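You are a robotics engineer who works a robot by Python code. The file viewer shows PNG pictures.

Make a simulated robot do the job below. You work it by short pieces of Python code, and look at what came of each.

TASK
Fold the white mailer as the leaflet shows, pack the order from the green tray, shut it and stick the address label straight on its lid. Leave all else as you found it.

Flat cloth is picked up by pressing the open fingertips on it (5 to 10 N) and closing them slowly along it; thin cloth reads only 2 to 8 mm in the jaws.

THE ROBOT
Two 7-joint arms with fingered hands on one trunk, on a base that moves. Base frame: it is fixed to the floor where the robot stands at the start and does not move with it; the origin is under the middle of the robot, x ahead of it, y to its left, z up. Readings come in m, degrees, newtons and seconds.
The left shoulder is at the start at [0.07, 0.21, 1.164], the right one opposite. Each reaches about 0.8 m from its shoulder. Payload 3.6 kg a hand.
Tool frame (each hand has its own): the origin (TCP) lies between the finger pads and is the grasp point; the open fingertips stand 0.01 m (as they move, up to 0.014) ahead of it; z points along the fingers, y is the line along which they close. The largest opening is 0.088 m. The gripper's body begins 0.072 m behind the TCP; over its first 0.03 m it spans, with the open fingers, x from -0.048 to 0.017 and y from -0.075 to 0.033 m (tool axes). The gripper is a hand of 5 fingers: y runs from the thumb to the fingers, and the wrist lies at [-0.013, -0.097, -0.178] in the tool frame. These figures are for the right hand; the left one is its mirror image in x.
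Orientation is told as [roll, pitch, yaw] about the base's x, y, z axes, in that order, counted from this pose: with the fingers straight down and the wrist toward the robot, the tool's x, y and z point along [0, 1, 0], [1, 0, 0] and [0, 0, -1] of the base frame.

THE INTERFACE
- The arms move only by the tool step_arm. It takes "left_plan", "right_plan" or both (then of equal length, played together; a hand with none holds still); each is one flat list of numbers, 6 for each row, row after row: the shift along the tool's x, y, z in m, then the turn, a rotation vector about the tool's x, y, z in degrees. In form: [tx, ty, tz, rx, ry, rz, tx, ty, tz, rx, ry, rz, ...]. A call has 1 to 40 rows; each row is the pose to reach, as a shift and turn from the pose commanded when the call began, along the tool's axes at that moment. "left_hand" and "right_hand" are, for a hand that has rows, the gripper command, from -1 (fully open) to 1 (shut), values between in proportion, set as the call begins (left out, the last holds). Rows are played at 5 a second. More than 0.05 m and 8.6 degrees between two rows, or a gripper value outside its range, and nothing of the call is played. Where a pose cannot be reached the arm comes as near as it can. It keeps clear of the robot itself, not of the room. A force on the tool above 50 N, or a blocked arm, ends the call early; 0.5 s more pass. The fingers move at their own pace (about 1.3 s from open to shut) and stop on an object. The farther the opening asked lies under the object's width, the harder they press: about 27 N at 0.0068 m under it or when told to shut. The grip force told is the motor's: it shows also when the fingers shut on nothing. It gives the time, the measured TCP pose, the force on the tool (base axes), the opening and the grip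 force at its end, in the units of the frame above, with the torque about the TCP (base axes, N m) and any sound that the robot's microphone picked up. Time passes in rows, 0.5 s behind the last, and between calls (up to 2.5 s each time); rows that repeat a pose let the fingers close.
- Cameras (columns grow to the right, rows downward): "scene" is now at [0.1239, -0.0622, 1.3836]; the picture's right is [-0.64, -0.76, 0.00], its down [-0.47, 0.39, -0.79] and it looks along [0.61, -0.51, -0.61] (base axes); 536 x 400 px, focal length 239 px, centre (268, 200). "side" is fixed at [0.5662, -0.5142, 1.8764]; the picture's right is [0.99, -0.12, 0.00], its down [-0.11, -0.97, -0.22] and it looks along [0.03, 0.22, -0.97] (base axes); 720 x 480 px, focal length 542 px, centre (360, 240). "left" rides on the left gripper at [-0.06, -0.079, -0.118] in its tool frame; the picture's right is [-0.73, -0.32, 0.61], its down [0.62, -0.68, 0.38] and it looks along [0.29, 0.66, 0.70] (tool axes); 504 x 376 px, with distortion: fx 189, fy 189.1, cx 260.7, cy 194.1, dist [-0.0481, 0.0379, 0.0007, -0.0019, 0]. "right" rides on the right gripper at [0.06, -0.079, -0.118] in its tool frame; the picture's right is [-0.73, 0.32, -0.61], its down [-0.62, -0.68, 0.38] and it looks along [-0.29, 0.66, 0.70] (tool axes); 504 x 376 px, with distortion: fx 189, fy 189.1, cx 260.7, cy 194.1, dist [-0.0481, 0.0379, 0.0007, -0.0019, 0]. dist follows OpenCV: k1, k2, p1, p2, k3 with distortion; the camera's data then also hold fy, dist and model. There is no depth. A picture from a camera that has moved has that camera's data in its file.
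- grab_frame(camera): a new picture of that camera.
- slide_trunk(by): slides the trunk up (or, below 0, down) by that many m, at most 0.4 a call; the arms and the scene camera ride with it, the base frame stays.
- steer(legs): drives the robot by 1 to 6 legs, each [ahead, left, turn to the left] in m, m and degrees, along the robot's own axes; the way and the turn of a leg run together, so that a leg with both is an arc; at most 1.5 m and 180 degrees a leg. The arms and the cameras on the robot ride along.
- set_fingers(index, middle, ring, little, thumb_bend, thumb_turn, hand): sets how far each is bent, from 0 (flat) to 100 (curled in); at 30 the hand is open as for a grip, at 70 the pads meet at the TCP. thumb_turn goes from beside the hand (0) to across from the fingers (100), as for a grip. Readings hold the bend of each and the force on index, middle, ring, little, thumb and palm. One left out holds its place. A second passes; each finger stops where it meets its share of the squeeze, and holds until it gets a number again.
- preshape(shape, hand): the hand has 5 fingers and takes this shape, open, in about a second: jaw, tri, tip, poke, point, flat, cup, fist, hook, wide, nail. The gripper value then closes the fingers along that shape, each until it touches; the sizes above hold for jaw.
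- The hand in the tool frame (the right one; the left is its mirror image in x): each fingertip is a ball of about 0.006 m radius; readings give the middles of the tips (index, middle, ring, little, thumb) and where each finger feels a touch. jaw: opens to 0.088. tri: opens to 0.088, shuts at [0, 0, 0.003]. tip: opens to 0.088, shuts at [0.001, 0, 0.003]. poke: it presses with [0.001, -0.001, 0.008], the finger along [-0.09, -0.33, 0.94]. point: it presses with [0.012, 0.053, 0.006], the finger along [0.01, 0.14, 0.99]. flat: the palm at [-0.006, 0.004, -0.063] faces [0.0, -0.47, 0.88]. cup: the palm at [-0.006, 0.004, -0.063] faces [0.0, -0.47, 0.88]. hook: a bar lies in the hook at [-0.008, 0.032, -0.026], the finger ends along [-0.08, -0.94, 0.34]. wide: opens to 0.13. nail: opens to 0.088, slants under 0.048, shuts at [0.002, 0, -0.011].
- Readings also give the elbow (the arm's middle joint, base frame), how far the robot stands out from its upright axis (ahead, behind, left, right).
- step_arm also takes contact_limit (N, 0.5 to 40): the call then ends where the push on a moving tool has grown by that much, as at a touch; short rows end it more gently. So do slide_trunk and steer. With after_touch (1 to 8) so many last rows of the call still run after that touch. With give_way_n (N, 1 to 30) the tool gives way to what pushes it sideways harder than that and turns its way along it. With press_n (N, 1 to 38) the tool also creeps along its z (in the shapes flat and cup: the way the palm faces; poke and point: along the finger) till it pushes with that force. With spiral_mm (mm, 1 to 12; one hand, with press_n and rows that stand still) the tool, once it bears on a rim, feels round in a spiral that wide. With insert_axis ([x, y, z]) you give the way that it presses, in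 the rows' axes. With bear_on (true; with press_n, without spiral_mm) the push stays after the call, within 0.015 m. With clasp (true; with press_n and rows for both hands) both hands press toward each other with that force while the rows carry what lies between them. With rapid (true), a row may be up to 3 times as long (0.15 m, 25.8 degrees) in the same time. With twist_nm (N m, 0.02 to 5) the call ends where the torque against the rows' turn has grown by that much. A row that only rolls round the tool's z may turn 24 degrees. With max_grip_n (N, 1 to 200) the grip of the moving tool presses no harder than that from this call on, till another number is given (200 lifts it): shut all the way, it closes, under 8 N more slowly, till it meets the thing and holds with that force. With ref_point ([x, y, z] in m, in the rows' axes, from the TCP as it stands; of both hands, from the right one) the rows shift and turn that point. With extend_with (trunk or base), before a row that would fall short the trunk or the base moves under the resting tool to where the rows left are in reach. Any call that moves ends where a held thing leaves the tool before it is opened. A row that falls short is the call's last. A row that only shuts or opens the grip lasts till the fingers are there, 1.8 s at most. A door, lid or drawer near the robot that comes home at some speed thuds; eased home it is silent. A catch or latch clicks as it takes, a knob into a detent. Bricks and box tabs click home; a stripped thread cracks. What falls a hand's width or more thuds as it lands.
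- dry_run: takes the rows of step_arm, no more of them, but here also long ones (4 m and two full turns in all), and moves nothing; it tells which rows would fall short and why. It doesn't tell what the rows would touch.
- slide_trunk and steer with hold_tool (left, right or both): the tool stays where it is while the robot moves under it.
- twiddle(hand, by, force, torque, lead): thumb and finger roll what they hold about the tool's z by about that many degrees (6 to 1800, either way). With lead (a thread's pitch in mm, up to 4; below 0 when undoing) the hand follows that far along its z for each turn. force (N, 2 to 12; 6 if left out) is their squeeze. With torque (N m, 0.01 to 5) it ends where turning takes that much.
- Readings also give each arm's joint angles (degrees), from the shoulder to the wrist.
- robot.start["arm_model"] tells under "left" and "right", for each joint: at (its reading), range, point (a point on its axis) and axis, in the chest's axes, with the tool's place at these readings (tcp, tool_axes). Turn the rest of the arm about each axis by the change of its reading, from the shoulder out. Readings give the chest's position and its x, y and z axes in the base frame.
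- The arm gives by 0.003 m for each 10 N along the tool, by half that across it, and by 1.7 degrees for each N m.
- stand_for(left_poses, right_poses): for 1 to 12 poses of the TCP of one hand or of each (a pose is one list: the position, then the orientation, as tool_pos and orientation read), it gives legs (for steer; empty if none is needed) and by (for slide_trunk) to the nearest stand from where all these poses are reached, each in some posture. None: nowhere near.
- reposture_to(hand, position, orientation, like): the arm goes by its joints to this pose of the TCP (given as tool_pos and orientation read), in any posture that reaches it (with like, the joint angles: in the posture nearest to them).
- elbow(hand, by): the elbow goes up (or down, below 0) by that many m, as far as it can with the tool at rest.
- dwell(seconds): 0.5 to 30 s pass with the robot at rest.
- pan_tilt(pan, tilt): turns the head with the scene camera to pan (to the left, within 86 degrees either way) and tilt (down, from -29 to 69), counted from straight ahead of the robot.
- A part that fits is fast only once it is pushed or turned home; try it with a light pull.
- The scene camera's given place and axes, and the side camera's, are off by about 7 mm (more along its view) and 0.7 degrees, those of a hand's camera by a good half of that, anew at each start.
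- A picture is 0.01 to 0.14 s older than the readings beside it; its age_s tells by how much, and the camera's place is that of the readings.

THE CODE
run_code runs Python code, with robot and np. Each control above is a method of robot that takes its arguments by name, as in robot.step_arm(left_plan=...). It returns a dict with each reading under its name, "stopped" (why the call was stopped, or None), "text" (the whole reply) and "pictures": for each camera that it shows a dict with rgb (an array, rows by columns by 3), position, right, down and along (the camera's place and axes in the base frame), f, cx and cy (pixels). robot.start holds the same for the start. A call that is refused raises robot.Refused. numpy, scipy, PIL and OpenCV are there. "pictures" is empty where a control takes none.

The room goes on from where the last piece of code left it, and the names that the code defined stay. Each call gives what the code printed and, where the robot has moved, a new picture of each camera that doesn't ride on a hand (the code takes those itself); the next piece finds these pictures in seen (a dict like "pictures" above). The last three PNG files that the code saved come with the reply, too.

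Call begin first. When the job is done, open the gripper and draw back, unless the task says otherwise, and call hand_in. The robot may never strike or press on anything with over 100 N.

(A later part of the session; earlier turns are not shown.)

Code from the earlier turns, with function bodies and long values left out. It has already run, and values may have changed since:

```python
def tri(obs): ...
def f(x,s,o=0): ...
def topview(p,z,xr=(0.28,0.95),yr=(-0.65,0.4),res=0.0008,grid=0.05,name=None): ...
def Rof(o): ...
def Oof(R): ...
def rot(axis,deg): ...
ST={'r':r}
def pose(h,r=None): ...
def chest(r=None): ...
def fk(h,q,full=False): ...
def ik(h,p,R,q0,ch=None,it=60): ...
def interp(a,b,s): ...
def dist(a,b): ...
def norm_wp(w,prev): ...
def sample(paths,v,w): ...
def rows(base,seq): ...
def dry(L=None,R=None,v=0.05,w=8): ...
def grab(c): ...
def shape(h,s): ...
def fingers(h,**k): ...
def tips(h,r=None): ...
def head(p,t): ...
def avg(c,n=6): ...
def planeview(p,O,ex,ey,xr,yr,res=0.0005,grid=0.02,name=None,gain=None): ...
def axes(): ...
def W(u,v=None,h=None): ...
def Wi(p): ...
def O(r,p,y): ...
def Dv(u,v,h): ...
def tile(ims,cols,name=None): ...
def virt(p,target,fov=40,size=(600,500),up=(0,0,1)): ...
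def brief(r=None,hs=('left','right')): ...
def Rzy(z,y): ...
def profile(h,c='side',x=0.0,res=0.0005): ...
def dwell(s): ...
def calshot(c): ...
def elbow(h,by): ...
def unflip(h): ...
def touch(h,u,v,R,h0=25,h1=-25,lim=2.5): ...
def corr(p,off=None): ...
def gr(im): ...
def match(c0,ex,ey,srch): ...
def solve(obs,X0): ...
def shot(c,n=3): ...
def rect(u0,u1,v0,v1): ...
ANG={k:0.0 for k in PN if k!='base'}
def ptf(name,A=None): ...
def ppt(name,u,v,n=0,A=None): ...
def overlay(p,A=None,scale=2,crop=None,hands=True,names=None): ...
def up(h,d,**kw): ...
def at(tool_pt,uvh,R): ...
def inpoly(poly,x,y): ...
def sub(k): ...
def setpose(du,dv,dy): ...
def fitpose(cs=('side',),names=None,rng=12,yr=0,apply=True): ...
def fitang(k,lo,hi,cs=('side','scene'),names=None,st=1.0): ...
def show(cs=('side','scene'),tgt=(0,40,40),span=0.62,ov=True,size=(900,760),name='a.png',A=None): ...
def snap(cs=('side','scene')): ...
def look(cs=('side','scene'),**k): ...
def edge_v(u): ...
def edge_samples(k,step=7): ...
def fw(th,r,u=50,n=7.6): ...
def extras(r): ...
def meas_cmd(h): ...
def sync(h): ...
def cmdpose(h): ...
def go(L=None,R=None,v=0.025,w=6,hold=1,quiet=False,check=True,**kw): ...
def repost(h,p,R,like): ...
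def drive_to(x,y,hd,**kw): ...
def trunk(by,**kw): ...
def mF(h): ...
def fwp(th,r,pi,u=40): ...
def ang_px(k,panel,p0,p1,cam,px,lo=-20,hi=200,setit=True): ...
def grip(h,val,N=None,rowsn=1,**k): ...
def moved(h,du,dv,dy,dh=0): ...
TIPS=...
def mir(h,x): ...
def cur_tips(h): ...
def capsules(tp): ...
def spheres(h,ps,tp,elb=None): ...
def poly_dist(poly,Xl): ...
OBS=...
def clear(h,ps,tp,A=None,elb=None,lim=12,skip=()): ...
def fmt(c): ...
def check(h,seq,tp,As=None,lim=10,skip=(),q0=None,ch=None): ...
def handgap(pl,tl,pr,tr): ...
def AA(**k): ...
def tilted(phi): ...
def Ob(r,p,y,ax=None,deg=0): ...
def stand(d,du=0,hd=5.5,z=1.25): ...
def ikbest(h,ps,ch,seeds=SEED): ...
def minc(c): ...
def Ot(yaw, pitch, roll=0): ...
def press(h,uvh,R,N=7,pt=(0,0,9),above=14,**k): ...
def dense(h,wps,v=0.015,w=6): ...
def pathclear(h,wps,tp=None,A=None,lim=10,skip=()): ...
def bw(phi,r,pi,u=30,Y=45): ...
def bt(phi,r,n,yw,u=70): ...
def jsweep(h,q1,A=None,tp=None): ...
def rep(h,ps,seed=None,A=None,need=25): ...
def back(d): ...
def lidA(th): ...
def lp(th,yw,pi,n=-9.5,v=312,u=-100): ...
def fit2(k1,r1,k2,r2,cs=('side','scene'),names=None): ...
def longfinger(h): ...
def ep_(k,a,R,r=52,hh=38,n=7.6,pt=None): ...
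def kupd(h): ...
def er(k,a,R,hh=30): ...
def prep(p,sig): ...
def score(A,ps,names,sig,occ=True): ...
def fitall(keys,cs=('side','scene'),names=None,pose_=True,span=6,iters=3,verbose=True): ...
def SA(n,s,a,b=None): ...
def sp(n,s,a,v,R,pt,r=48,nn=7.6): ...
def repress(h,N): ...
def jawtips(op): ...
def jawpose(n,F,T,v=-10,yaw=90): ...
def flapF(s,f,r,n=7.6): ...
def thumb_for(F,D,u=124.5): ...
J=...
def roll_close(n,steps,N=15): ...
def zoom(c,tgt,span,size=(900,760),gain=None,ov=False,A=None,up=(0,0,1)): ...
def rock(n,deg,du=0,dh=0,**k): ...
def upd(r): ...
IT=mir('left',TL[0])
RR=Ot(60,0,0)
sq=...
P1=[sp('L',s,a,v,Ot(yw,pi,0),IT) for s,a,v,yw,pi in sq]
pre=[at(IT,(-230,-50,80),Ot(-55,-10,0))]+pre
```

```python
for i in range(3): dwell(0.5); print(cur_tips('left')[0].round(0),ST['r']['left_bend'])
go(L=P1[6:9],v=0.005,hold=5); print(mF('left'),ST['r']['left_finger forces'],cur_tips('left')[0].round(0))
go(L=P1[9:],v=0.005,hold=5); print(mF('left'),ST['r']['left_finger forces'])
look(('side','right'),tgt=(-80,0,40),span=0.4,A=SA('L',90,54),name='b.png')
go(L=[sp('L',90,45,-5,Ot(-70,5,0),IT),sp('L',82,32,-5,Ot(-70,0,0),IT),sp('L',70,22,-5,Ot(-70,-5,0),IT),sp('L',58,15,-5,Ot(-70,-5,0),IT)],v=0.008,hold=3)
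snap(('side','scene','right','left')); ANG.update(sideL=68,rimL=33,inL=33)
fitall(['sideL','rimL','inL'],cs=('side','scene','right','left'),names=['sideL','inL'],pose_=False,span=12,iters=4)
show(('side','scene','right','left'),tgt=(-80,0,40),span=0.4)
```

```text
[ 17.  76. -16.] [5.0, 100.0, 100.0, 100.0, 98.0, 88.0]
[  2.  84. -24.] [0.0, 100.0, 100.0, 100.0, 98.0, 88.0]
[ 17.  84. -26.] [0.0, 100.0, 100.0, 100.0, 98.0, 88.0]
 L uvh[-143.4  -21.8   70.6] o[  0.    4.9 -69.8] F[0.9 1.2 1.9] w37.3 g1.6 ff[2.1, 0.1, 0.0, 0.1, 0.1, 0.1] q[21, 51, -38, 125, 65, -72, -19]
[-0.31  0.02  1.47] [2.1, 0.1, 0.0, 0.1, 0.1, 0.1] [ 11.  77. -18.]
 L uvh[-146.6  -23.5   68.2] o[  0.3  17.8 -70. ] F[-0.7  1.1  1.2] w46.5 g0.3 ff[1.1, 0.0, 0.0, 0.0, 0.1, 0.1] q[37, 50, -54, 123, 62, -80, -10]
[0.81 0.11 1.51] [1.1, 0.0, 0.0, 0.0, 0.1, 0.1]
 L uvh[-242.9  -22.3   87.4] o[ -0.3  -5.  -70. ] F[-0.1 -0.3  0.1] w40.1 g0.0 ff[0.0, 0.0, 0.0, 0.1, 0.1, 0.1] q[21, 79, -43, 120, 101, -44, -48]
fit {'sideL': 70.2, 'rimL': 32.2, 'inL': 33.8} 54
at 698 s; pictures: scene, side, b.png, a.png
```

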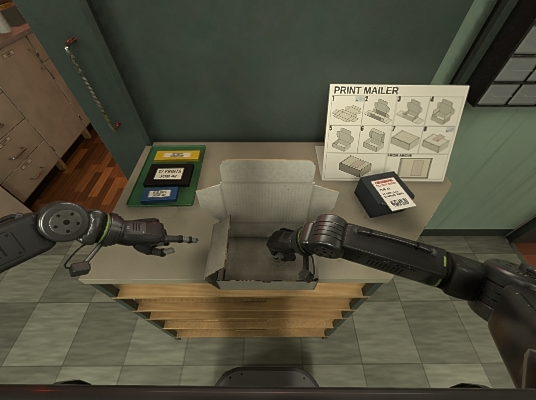

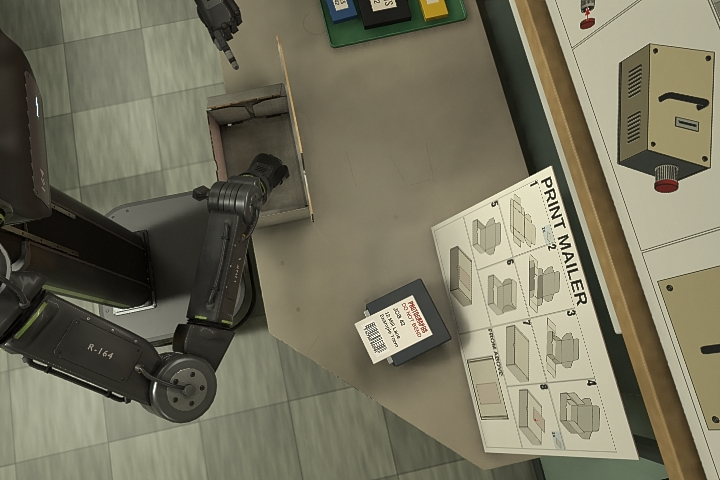

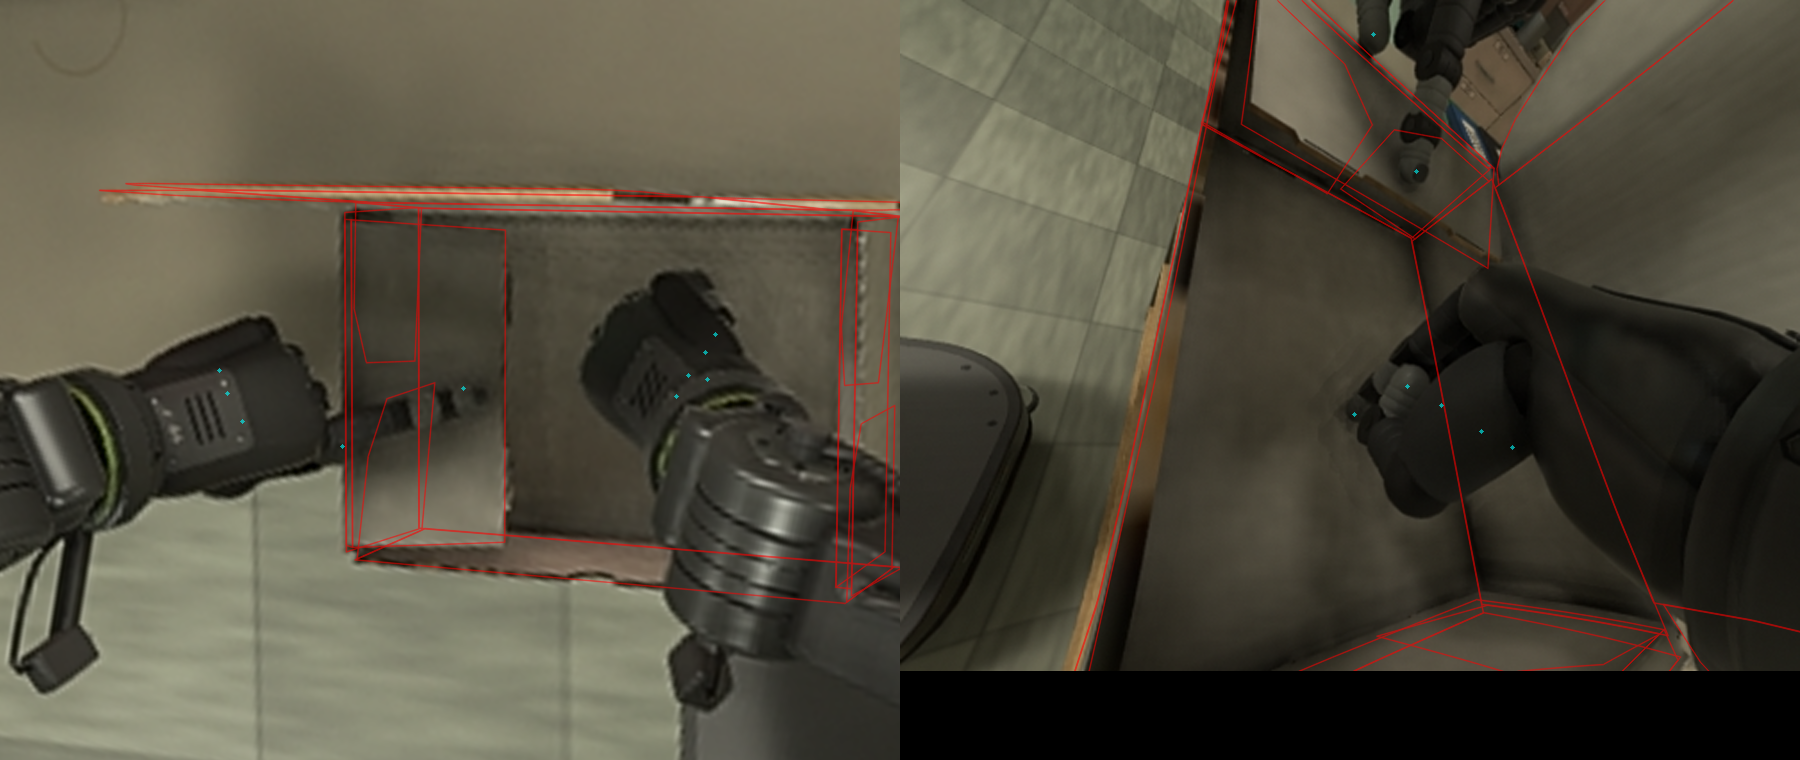

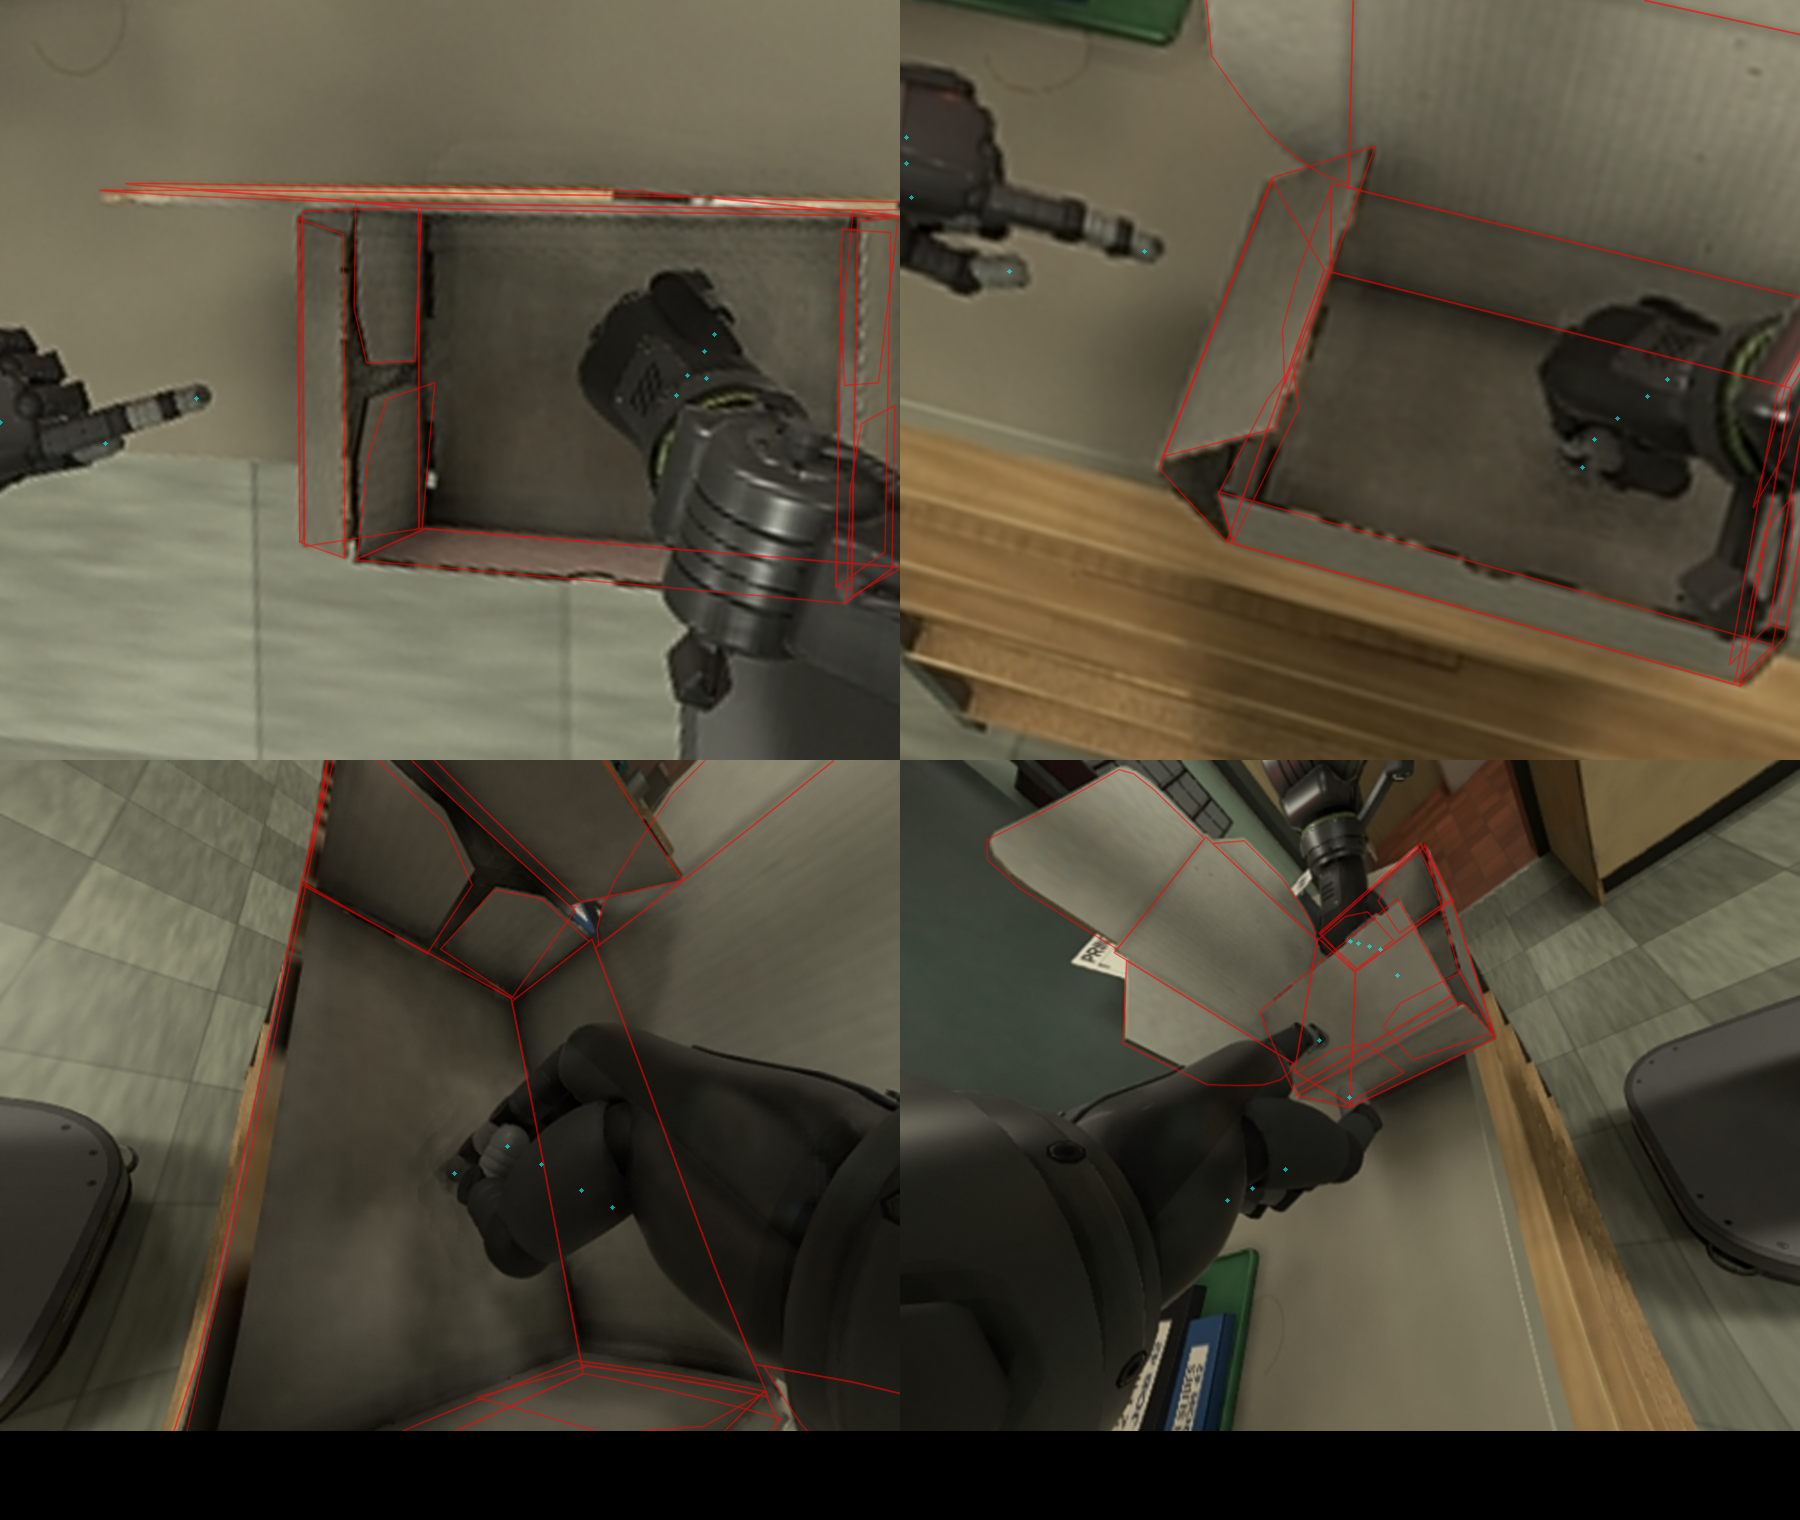

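```python
go(L=at(IT,(-190,-5,150),Ot(-75,-5,0)),quiet=True)
shape('left','jaw'); grip('left',-0.25,N=12,rowsn=5,quiet=True)
PJ=[jawpose('L',F,T)[0] for F,T,*_ in J]
assert pathclear('left',PJ[:1])>5
repress('right',14)
go(L=PJ[0],quiet=True)
go(L=PJ[1:4],v=0.006,hold=4,quiet=True)
go(L=PJ[4:],v=0.005,hold=4); print(mF('left'),mF('right'))
roll_close('L',[(130,50,31),(140,50,29),(150,50,27),(160,51,24),(167,51,22)])
snap(('left','right','side','scene')); tile([zoom('left',(-112,-72,55),80),zoom('right',(-100,-10,25),170)],2,'a.png');
```

```text
path left 
  press right [ 2.79 -2.27 14.24]
 L uvh[-93.4  -9.5  45.7] o[  0.1 -21.3 -90.1] F[ 0.  -0.6  1.9] w54.7 g0.1 ff[0.8, 0.6, 0.0, 0.0, 0.0, 0.0] q[28, 52, -52, 107, 106, -50, -68]
[-0.12 -0.23  1.81] [ 2.01 -1.7  14.61]
130 op 48 w 46.1 0.9 [1.5, 0.5, 0.4, 0.0, 1.1, 0.1] [-0.32 -0.15  0.98] [[-67.0, 0.0, 49.0], [-123.0, -9.0, 32.0]]
140 op 42 w 38.7 1.2 [0.6, 0.8, 0.4, 0.1, 1.4, 0.0] [-0.99  0.66  2.87] [[-71.0, -1.0, 40.0], [-123.0, -10.0, 29.0]]
150 op 35 w 34.1 0.1 [1.0, 0.4, 0.0, 0.0, 0.8, 0.0] [-2.66  0.15  2.57] [[-79.0, -1.0, 33.0], [-124.0, -10.0, 27.0]]
160 op 27 w 27.2 4.7 [1.6, 0.4, 0.0, 0.1, 4.3, 0.0] [-3.54 -0.54  3.07] [[-86.0, -1.0, 27.0], [-122.0, -10.0, 25.0]]
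167 op 22 w 23.1 6.7 [4.5, 2.6, 0.7, 0.1, 6.3, 0.0] [-0.1  -0.04  6.15] [[-88.0, -1.0, 26.0], [-122.0, -11.0, 24.0]]
at 721 s; pictures: scene, side, a.png
```

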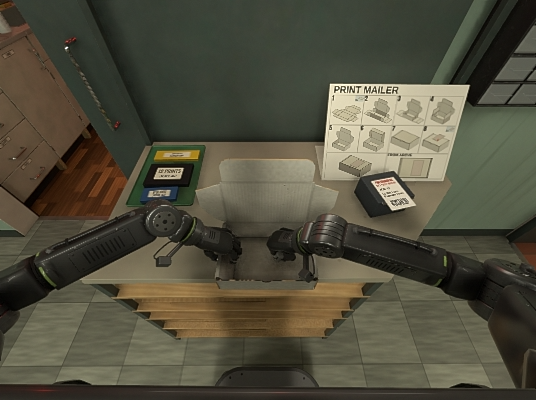

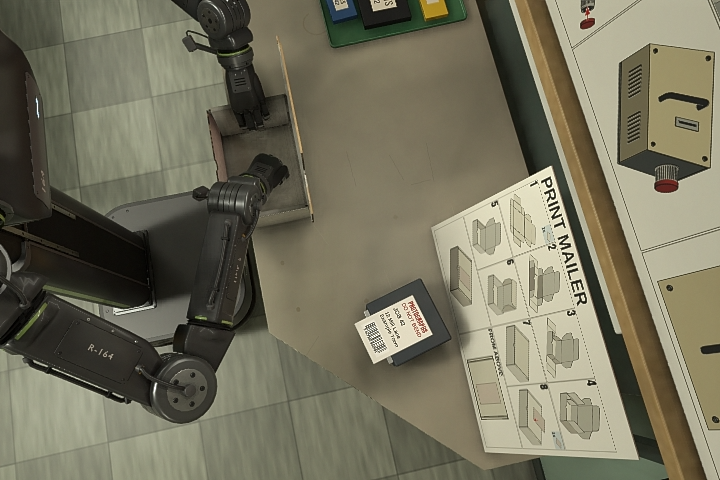

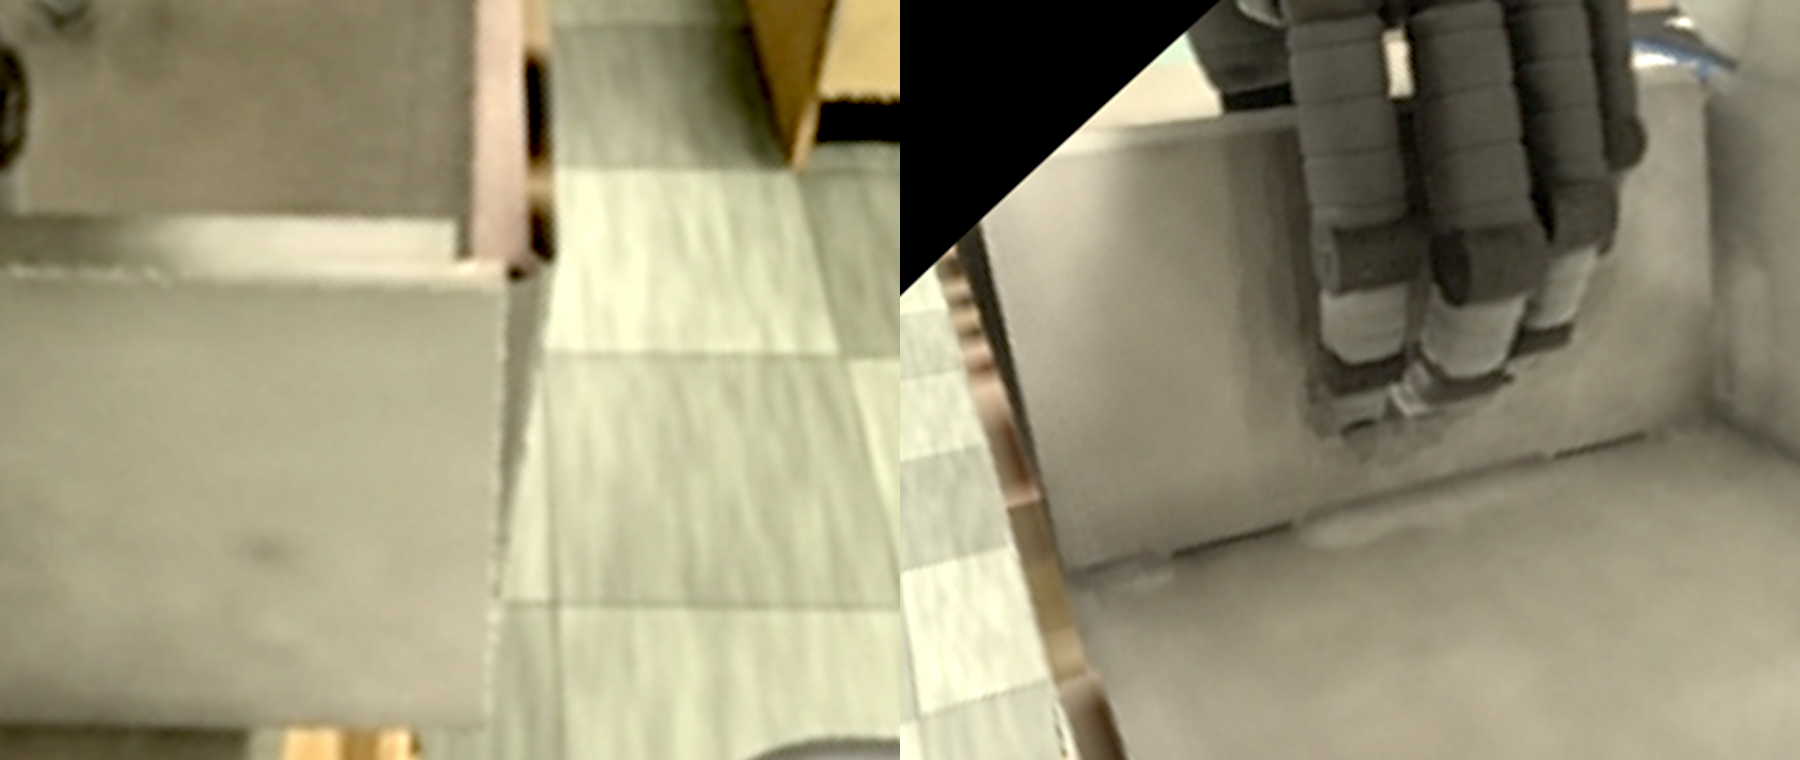

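```python
import inspect
repress('right',14)
brief()
snap(('side','scene','right','left'))
from PIL import Image
a=zoom('scene',(-100,0,35),260); b=zoom('right',(-100,0,35),260); c=zoom('side',(-60,0,35),380)
Image.fromarray(np.hstack([a,b])).save('a.png'); Image.fromarray(c).save('b.png')
```

```text
press right [ 2.18 -2.2  14.32]
 L uvh[-105.6  -10.4   27.8] o[  0.2  -4.4 -90. ] F[-0.5 -0.1  5.6] w23.1 g7.7 ff[4.2, 2.5, 0.7, 0.1, 6.1, 0.0] q[36, 51, -60, 110, 85, -56, -49]
 R uvh[30.8  4.5 11.9] o[ 0.  -0.6 60.1] F[ 2.6 -3.  14.9] w0.1 g0.1 ff[14.6, 0.0, 0.0, 0.0, 0.0, 0.0] q[43, 39, -75, 114, 44, -52, 13]
at 721 s; pictures: scene, side, a.png, b.png
```

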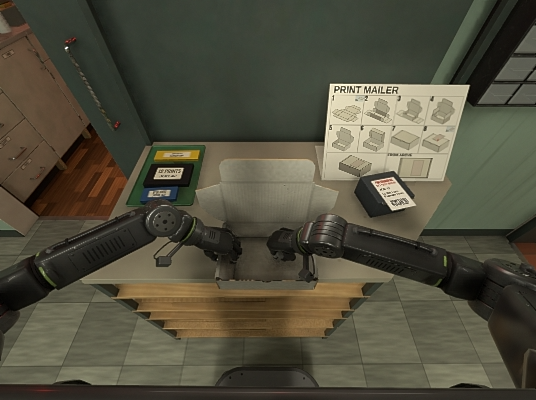

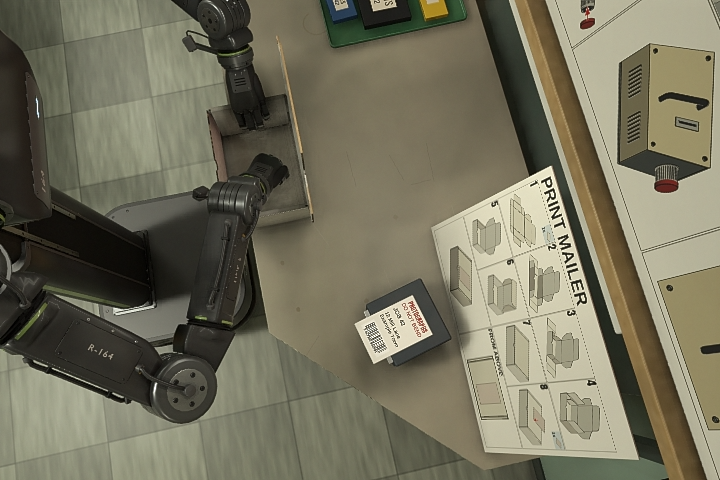

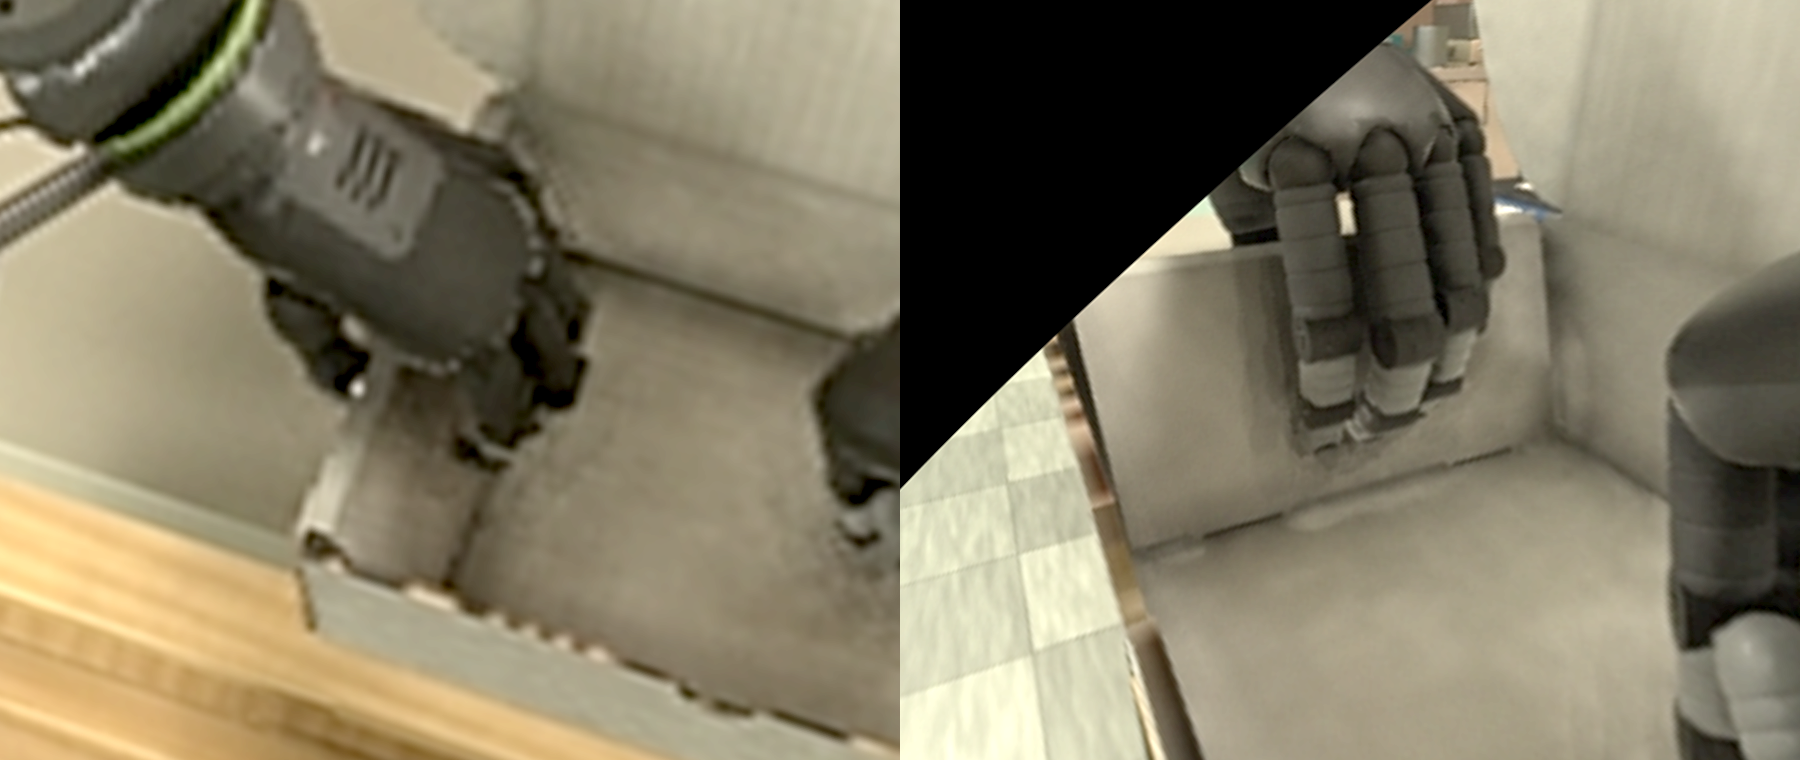

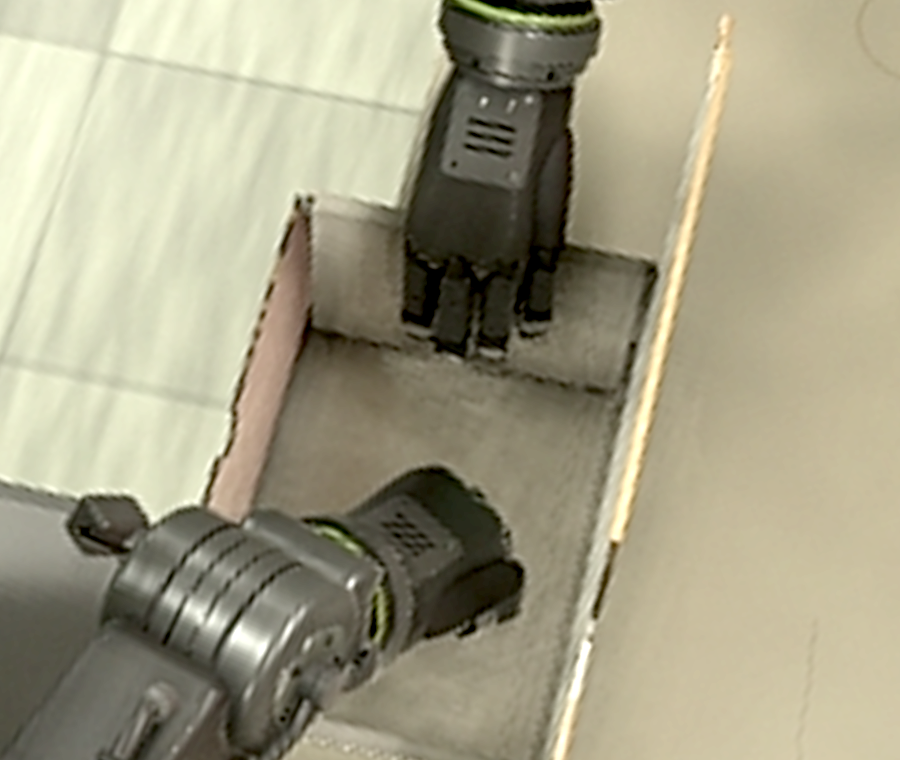

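```python
roll_close('L',[(180,48,24)])
grip('left',1,N=18,rowsn=4)
for i in range(4):
    rock('L',3)
    if ST['r']['left_gripper_width']<0.012: break
```

```text
180 op 10 w 20.7 15.2 [9.8, 6.0, 1.7, 0.4, 10.5, 0.1] [5.82 0.64 2.8 ] [[-92.0, -0.0, 25.0], [-124.0, -9.0, 26.0]]
 L uvh[-110.    -9.6   27.9] o[  0.3   0.3 -90.2] F[5.8 0.9 2.1] w20.2 g18.2 ff[10.9, 7.4, 1.7, 0.5, 13.5, 0.1] q[38, 50, -62, 111, 81, -59, -44]
w 20.2 17.9 [9.9, 6.2, 1.8, 1.1, 13.6, 0.1] [4.85 2.59 2.12] [[-92.1, -0.4, 26.0], [-123.3, -9.9, 26.2]] [-0.53 -2.36 14.81]
w 19.7 18.0 [8.3, 6.1, 2.0, 1.7, 13.2, 0.0] [5.69 1.11 0.32] [[-93.3, -0.7, 27.6], [-123.4, -9.1, 25.8]] [-0.96 -1.92 14.94]
w 16.1 17.7 [8.6, 5.7, 1.1, 1.2, 13.6, 0.0] [4.57 1.58 0.09] [[-96.9, -1.6, 27.3], [-123.2, -9.4, 24.3]] [-0.62 -1.62 14.38]
w 15.6 17.6 [7.7, 5.1, 1.2, 1.7, 13.9, 0.1] [2.42 2.89 0.33] [[-97.7, -1.7, 28.1], [-123.5, -9.6, 23.5]] [-0.69 -1.47 14.42]
at 729 s; pictures: scene, side
```

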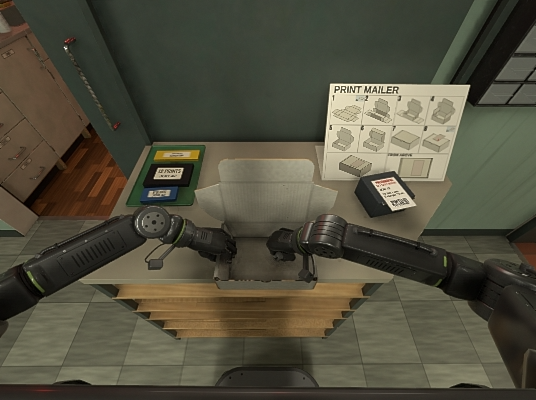

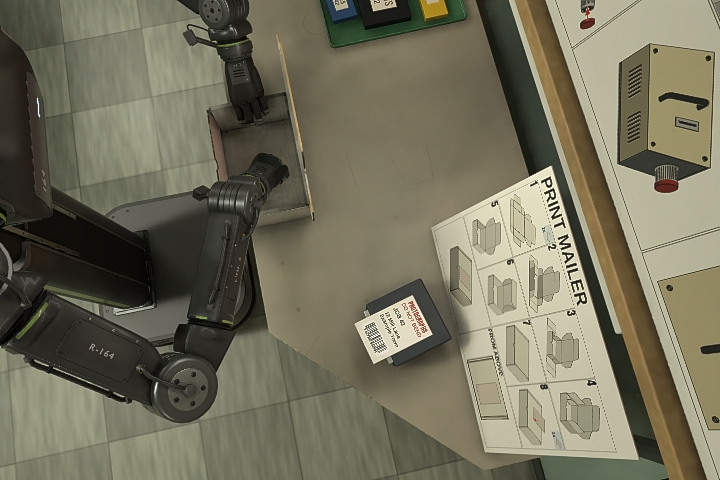

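```python
nr=0
for i in range(3):
    rock('L',2.5,dh=0.7,max_grip_n=22); nr+=1
    if ST['r']['left_gripper_width']<0.012: break
print(nr); brief()
```

```text
w 11.7 22.1 [7.6, 4.5, 0.5, 1.5, 15.6, 0.0] [-0.81  1.91  0.29] [[-104.0, -1.6, 31.1], [-122.9, -10.5, 27.0]] [ 0.93 -1.88 14.45]
1
 L uvh[-114.7  -10.8   30.1] o[  0.1 -13.7 -90.2] F[-2.2  1.7 -0.8] w11.7 g22.1 ff[7.6, 4.5, 0.5, 1.5, 15.6, 0.0] q[30, 53, -56, 107, 98, -52, -63]
 R uvh[28.2  4.7 10.8] o[ 0.1 -0.6 60.1] F[ 0.5 -2.2 14.7] w0.1 g0.1 ff[14.6, 0.0, 0.1, 0.0, 0.1, 0.0] q[43, 39, -75, 114, 43, -52, 13]
at 731 s; pictures: scene, side
```

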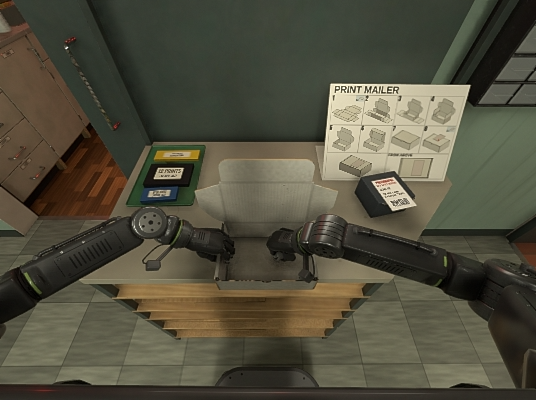

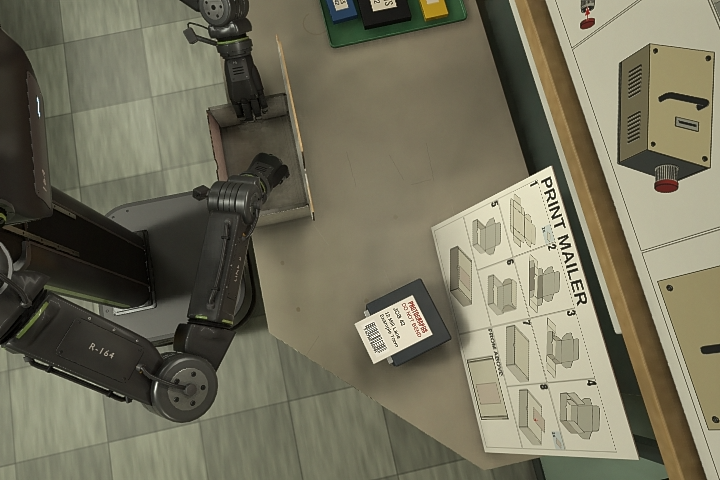

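```python
for i in range(4):
    rock('L',-3.4,dh=-0.3)
brief()
snap(('right',)); Image.fromarray(zoom('right',(-100,0,25),240)).save('a.png')
```

```text
w 8.2 22.3 [8.1, 4.8, 1.3, 0.3, 18.5, 0.0] [-3.84  0.42  0.02] [[-106.3, -1.8, 30.4], [-124.1, -11.7, 26.8]] [ 1.99 -1.38 14.91]
w 7.4 21.8 [8.2, 4.7, 1.5, 0.0, 18.3, 0.0] [-3.69 -0.51 -0.35] [[-106.1, -1.7, 29.9], [-123.0, -11.7, 27.2]] [ 2.41 -1.45 14.85]
w 7.3 21.8 [8.3, 4.6, 1.6, 0.0, 17.7, 0.0] [-3.17 -0.99  0.54] [[-106.4, -2.1, 27.2], [-123.2, -10.1, 24.9]] [ 2.18 -1.42 14.82]
  ! heard: click, click
w 6.8 22.7 [8.9, 4.7, 1.8, 0.0, 18.2, 0.0] [-3.35  0.36  1.79] [[-105.0, -1.1, 25.8], [-122.9, -10.5, 25.2]] [ 1.87 -1.75 15.12]
 L uvh[-113.8   -9.9   27.6] o[  0.2   0.  -90. ] F[-3.   0.4  1.6] w6.8 g22.7 ff[8.9, 4.7, 1.8, 0.0, 18.2, 0.0] q[39, 51, -62, 111, 82, -58, -45]
 R uvh[28.7  4.9 11.4] o[ 0.  -0.6 60.1] F[ 1.8 -1.9 15.3] w0.1 g0.0 ff[15.0, 0.0, 0.0, 0.0, 0.0, 0.0] q[43, 39, -75, 114, 43, -52, 13]
at 737 s; pictures: scene, side, a.png
```

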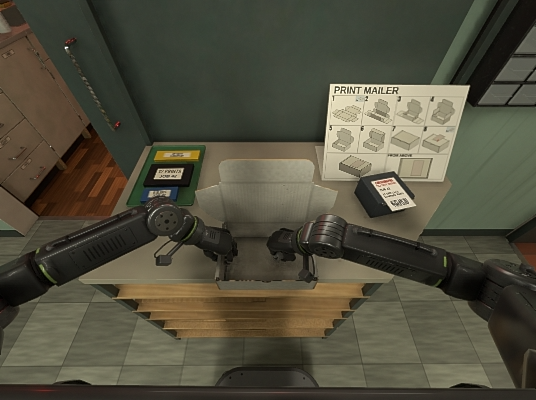

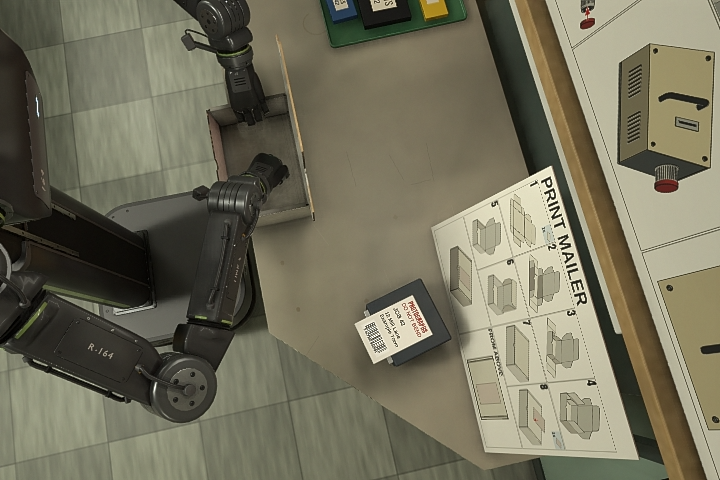

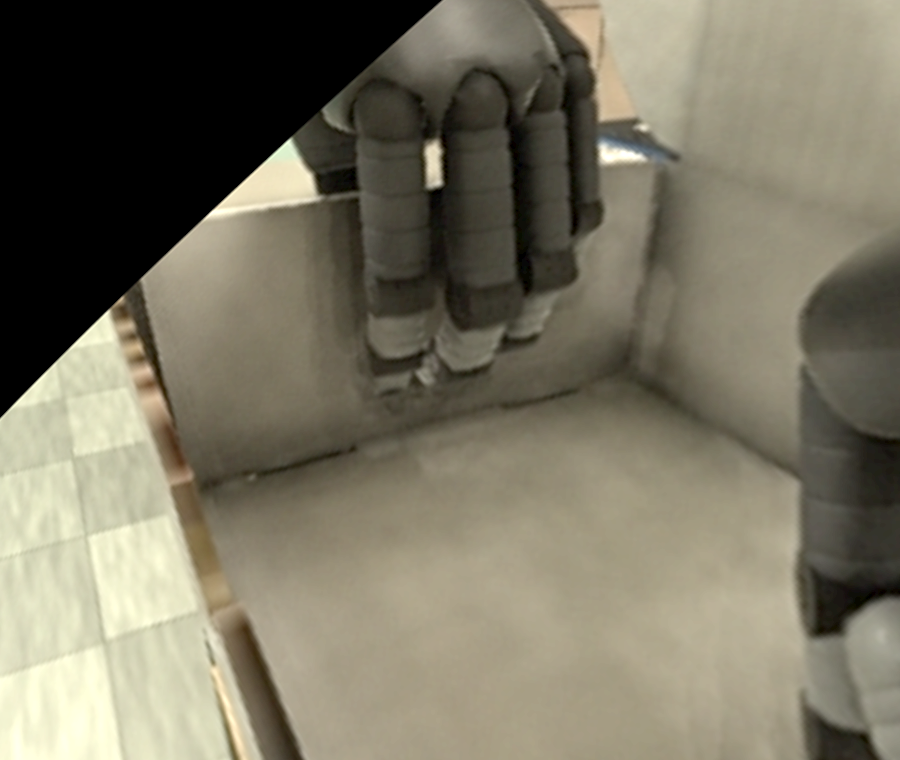

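```python
ANG.update(sideL=90,rimL=90,inL=90)
print(OBS); print(TIPS.keys())
```

```text
{'tray': ([(0.57, 0.135), (0.88, 0.165), (0.86, 0.385), (0.55, 0.35)], 0.885), 'disp': ([(np.float64(0.6864586266257873), np.float64(-0.3814066354044794)), (np.float64(0.7264938575415356), np.float64(-0.4918536017379505)), (np.float64(0.624866652567752), np.float64(-0.5282079935284608)), (np.float64(0.584546683878708), np.float64(-0.4173191203645892))], 0.945), 'leaflet': ([(0.72, -0.26), (0.77, -0.7), (0.96, -0.7), (0.92, -0.24)], 1.12), 'table': ([(0.325, 0.36), (0.4, -0.44), (0.72, -0.72), (1.0, -0.72), (0.9, 0.39)], 0.85), 'label': ([(np.float64(0.6695859260099274), np.float64(-0.4085555494553087)), (np.float64(0.694101065528169), np.float64(-0.48160360587199363)), (np.float64(0.5860989576747503), np.float64(-0.520197531045766)), (np.float64(0.5607074390949216), np.float64(-0.4485917932904346))], 0.945)}
dict_keys(['jaw_open', 'jaw_shut', 'flat', 'poke', 'point', 'blade', 'spread', 'long'])
at 737 s; pictures: none, as the robot has not moved
```

```python
up('right',4,v=0.005,quiet=True); up('right',95,v=0.02)
Rp=Ot(40,-25,0)
print(Rp[:,2]@axes())
w=[at((0,0,3),(70,-110,105),Rp),at((0,0,3),(70,-92,50),Rp)]
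check('right',w+[at((0,0,3),(70,-82,50),Rp)],'poke',lim=15)
pathclear('right',w); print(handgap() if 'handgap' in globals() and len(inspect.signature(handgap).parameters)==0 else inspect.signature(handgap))
```

```text
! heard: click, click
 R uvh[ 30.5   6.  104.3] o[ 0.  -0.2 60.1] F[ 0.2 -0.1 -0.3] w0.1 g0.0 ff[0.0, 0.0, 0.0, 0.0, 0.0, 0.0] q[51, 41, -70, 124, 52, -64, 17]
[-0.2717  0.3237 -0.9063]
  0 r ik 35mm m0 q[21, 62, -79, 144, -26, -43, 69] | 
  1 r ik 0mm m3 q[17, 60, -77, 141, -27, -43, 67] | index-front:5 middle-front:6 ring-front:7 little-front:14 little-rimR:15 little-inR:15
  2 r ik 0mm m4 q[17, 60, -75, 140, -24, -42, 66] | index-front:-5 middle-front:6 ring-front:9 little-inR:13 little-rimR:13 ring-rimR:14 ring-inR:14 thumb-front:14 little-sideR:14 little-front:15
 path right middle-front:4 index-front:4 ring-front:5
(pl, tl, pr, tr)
at 739 s; pictures: scene, side
```

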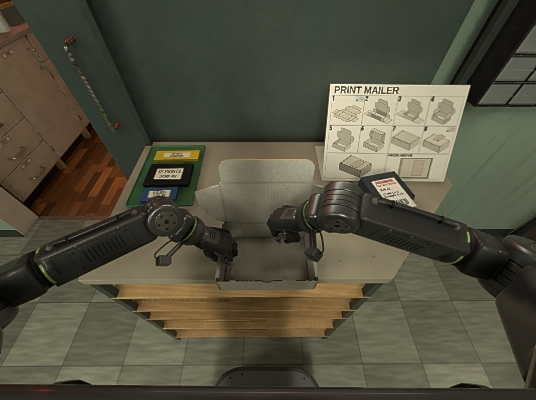

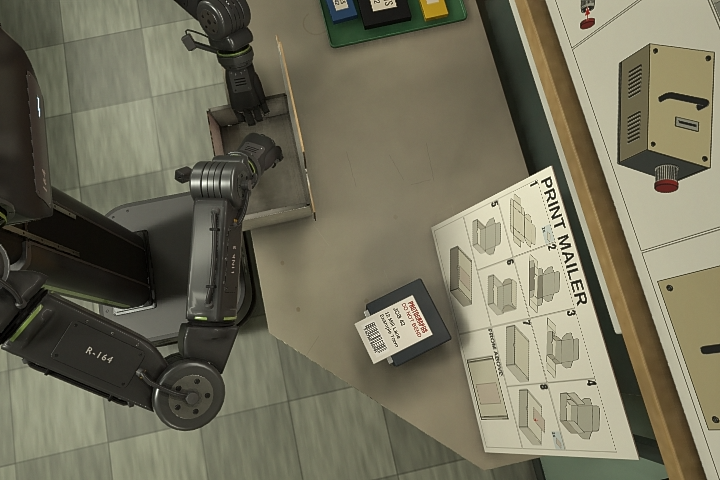

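```python
print(mF('left'))
go(L=moved('left',0,20,0),v=0.004,hold=3)
snap(('side','scene'))
setpose(0,20,0); fitall(['back','lid'],span=8)
show(('side','scene'),tgt=(0,20,60),span=0.45)
```

```text
[-0.03  0.71  2.9 ]
 L uvh[-112.9   10.7   27. ] o[  0.1  -0.  -90.1] F[ 0.7 -1.7  3.7] w6.8 g21.6 ff[10.1, 5.8, 2.5, 0.0, 17.5, 0.0] q[40, 49, -62, 107, 83, -59, -47]
fit {'back': 86.0, 'lid': 0.4, '_u': -1.0, '_v': 1.5, '_y': 0.6} 182
at 741 s; pictures: scene, side, a.png
```

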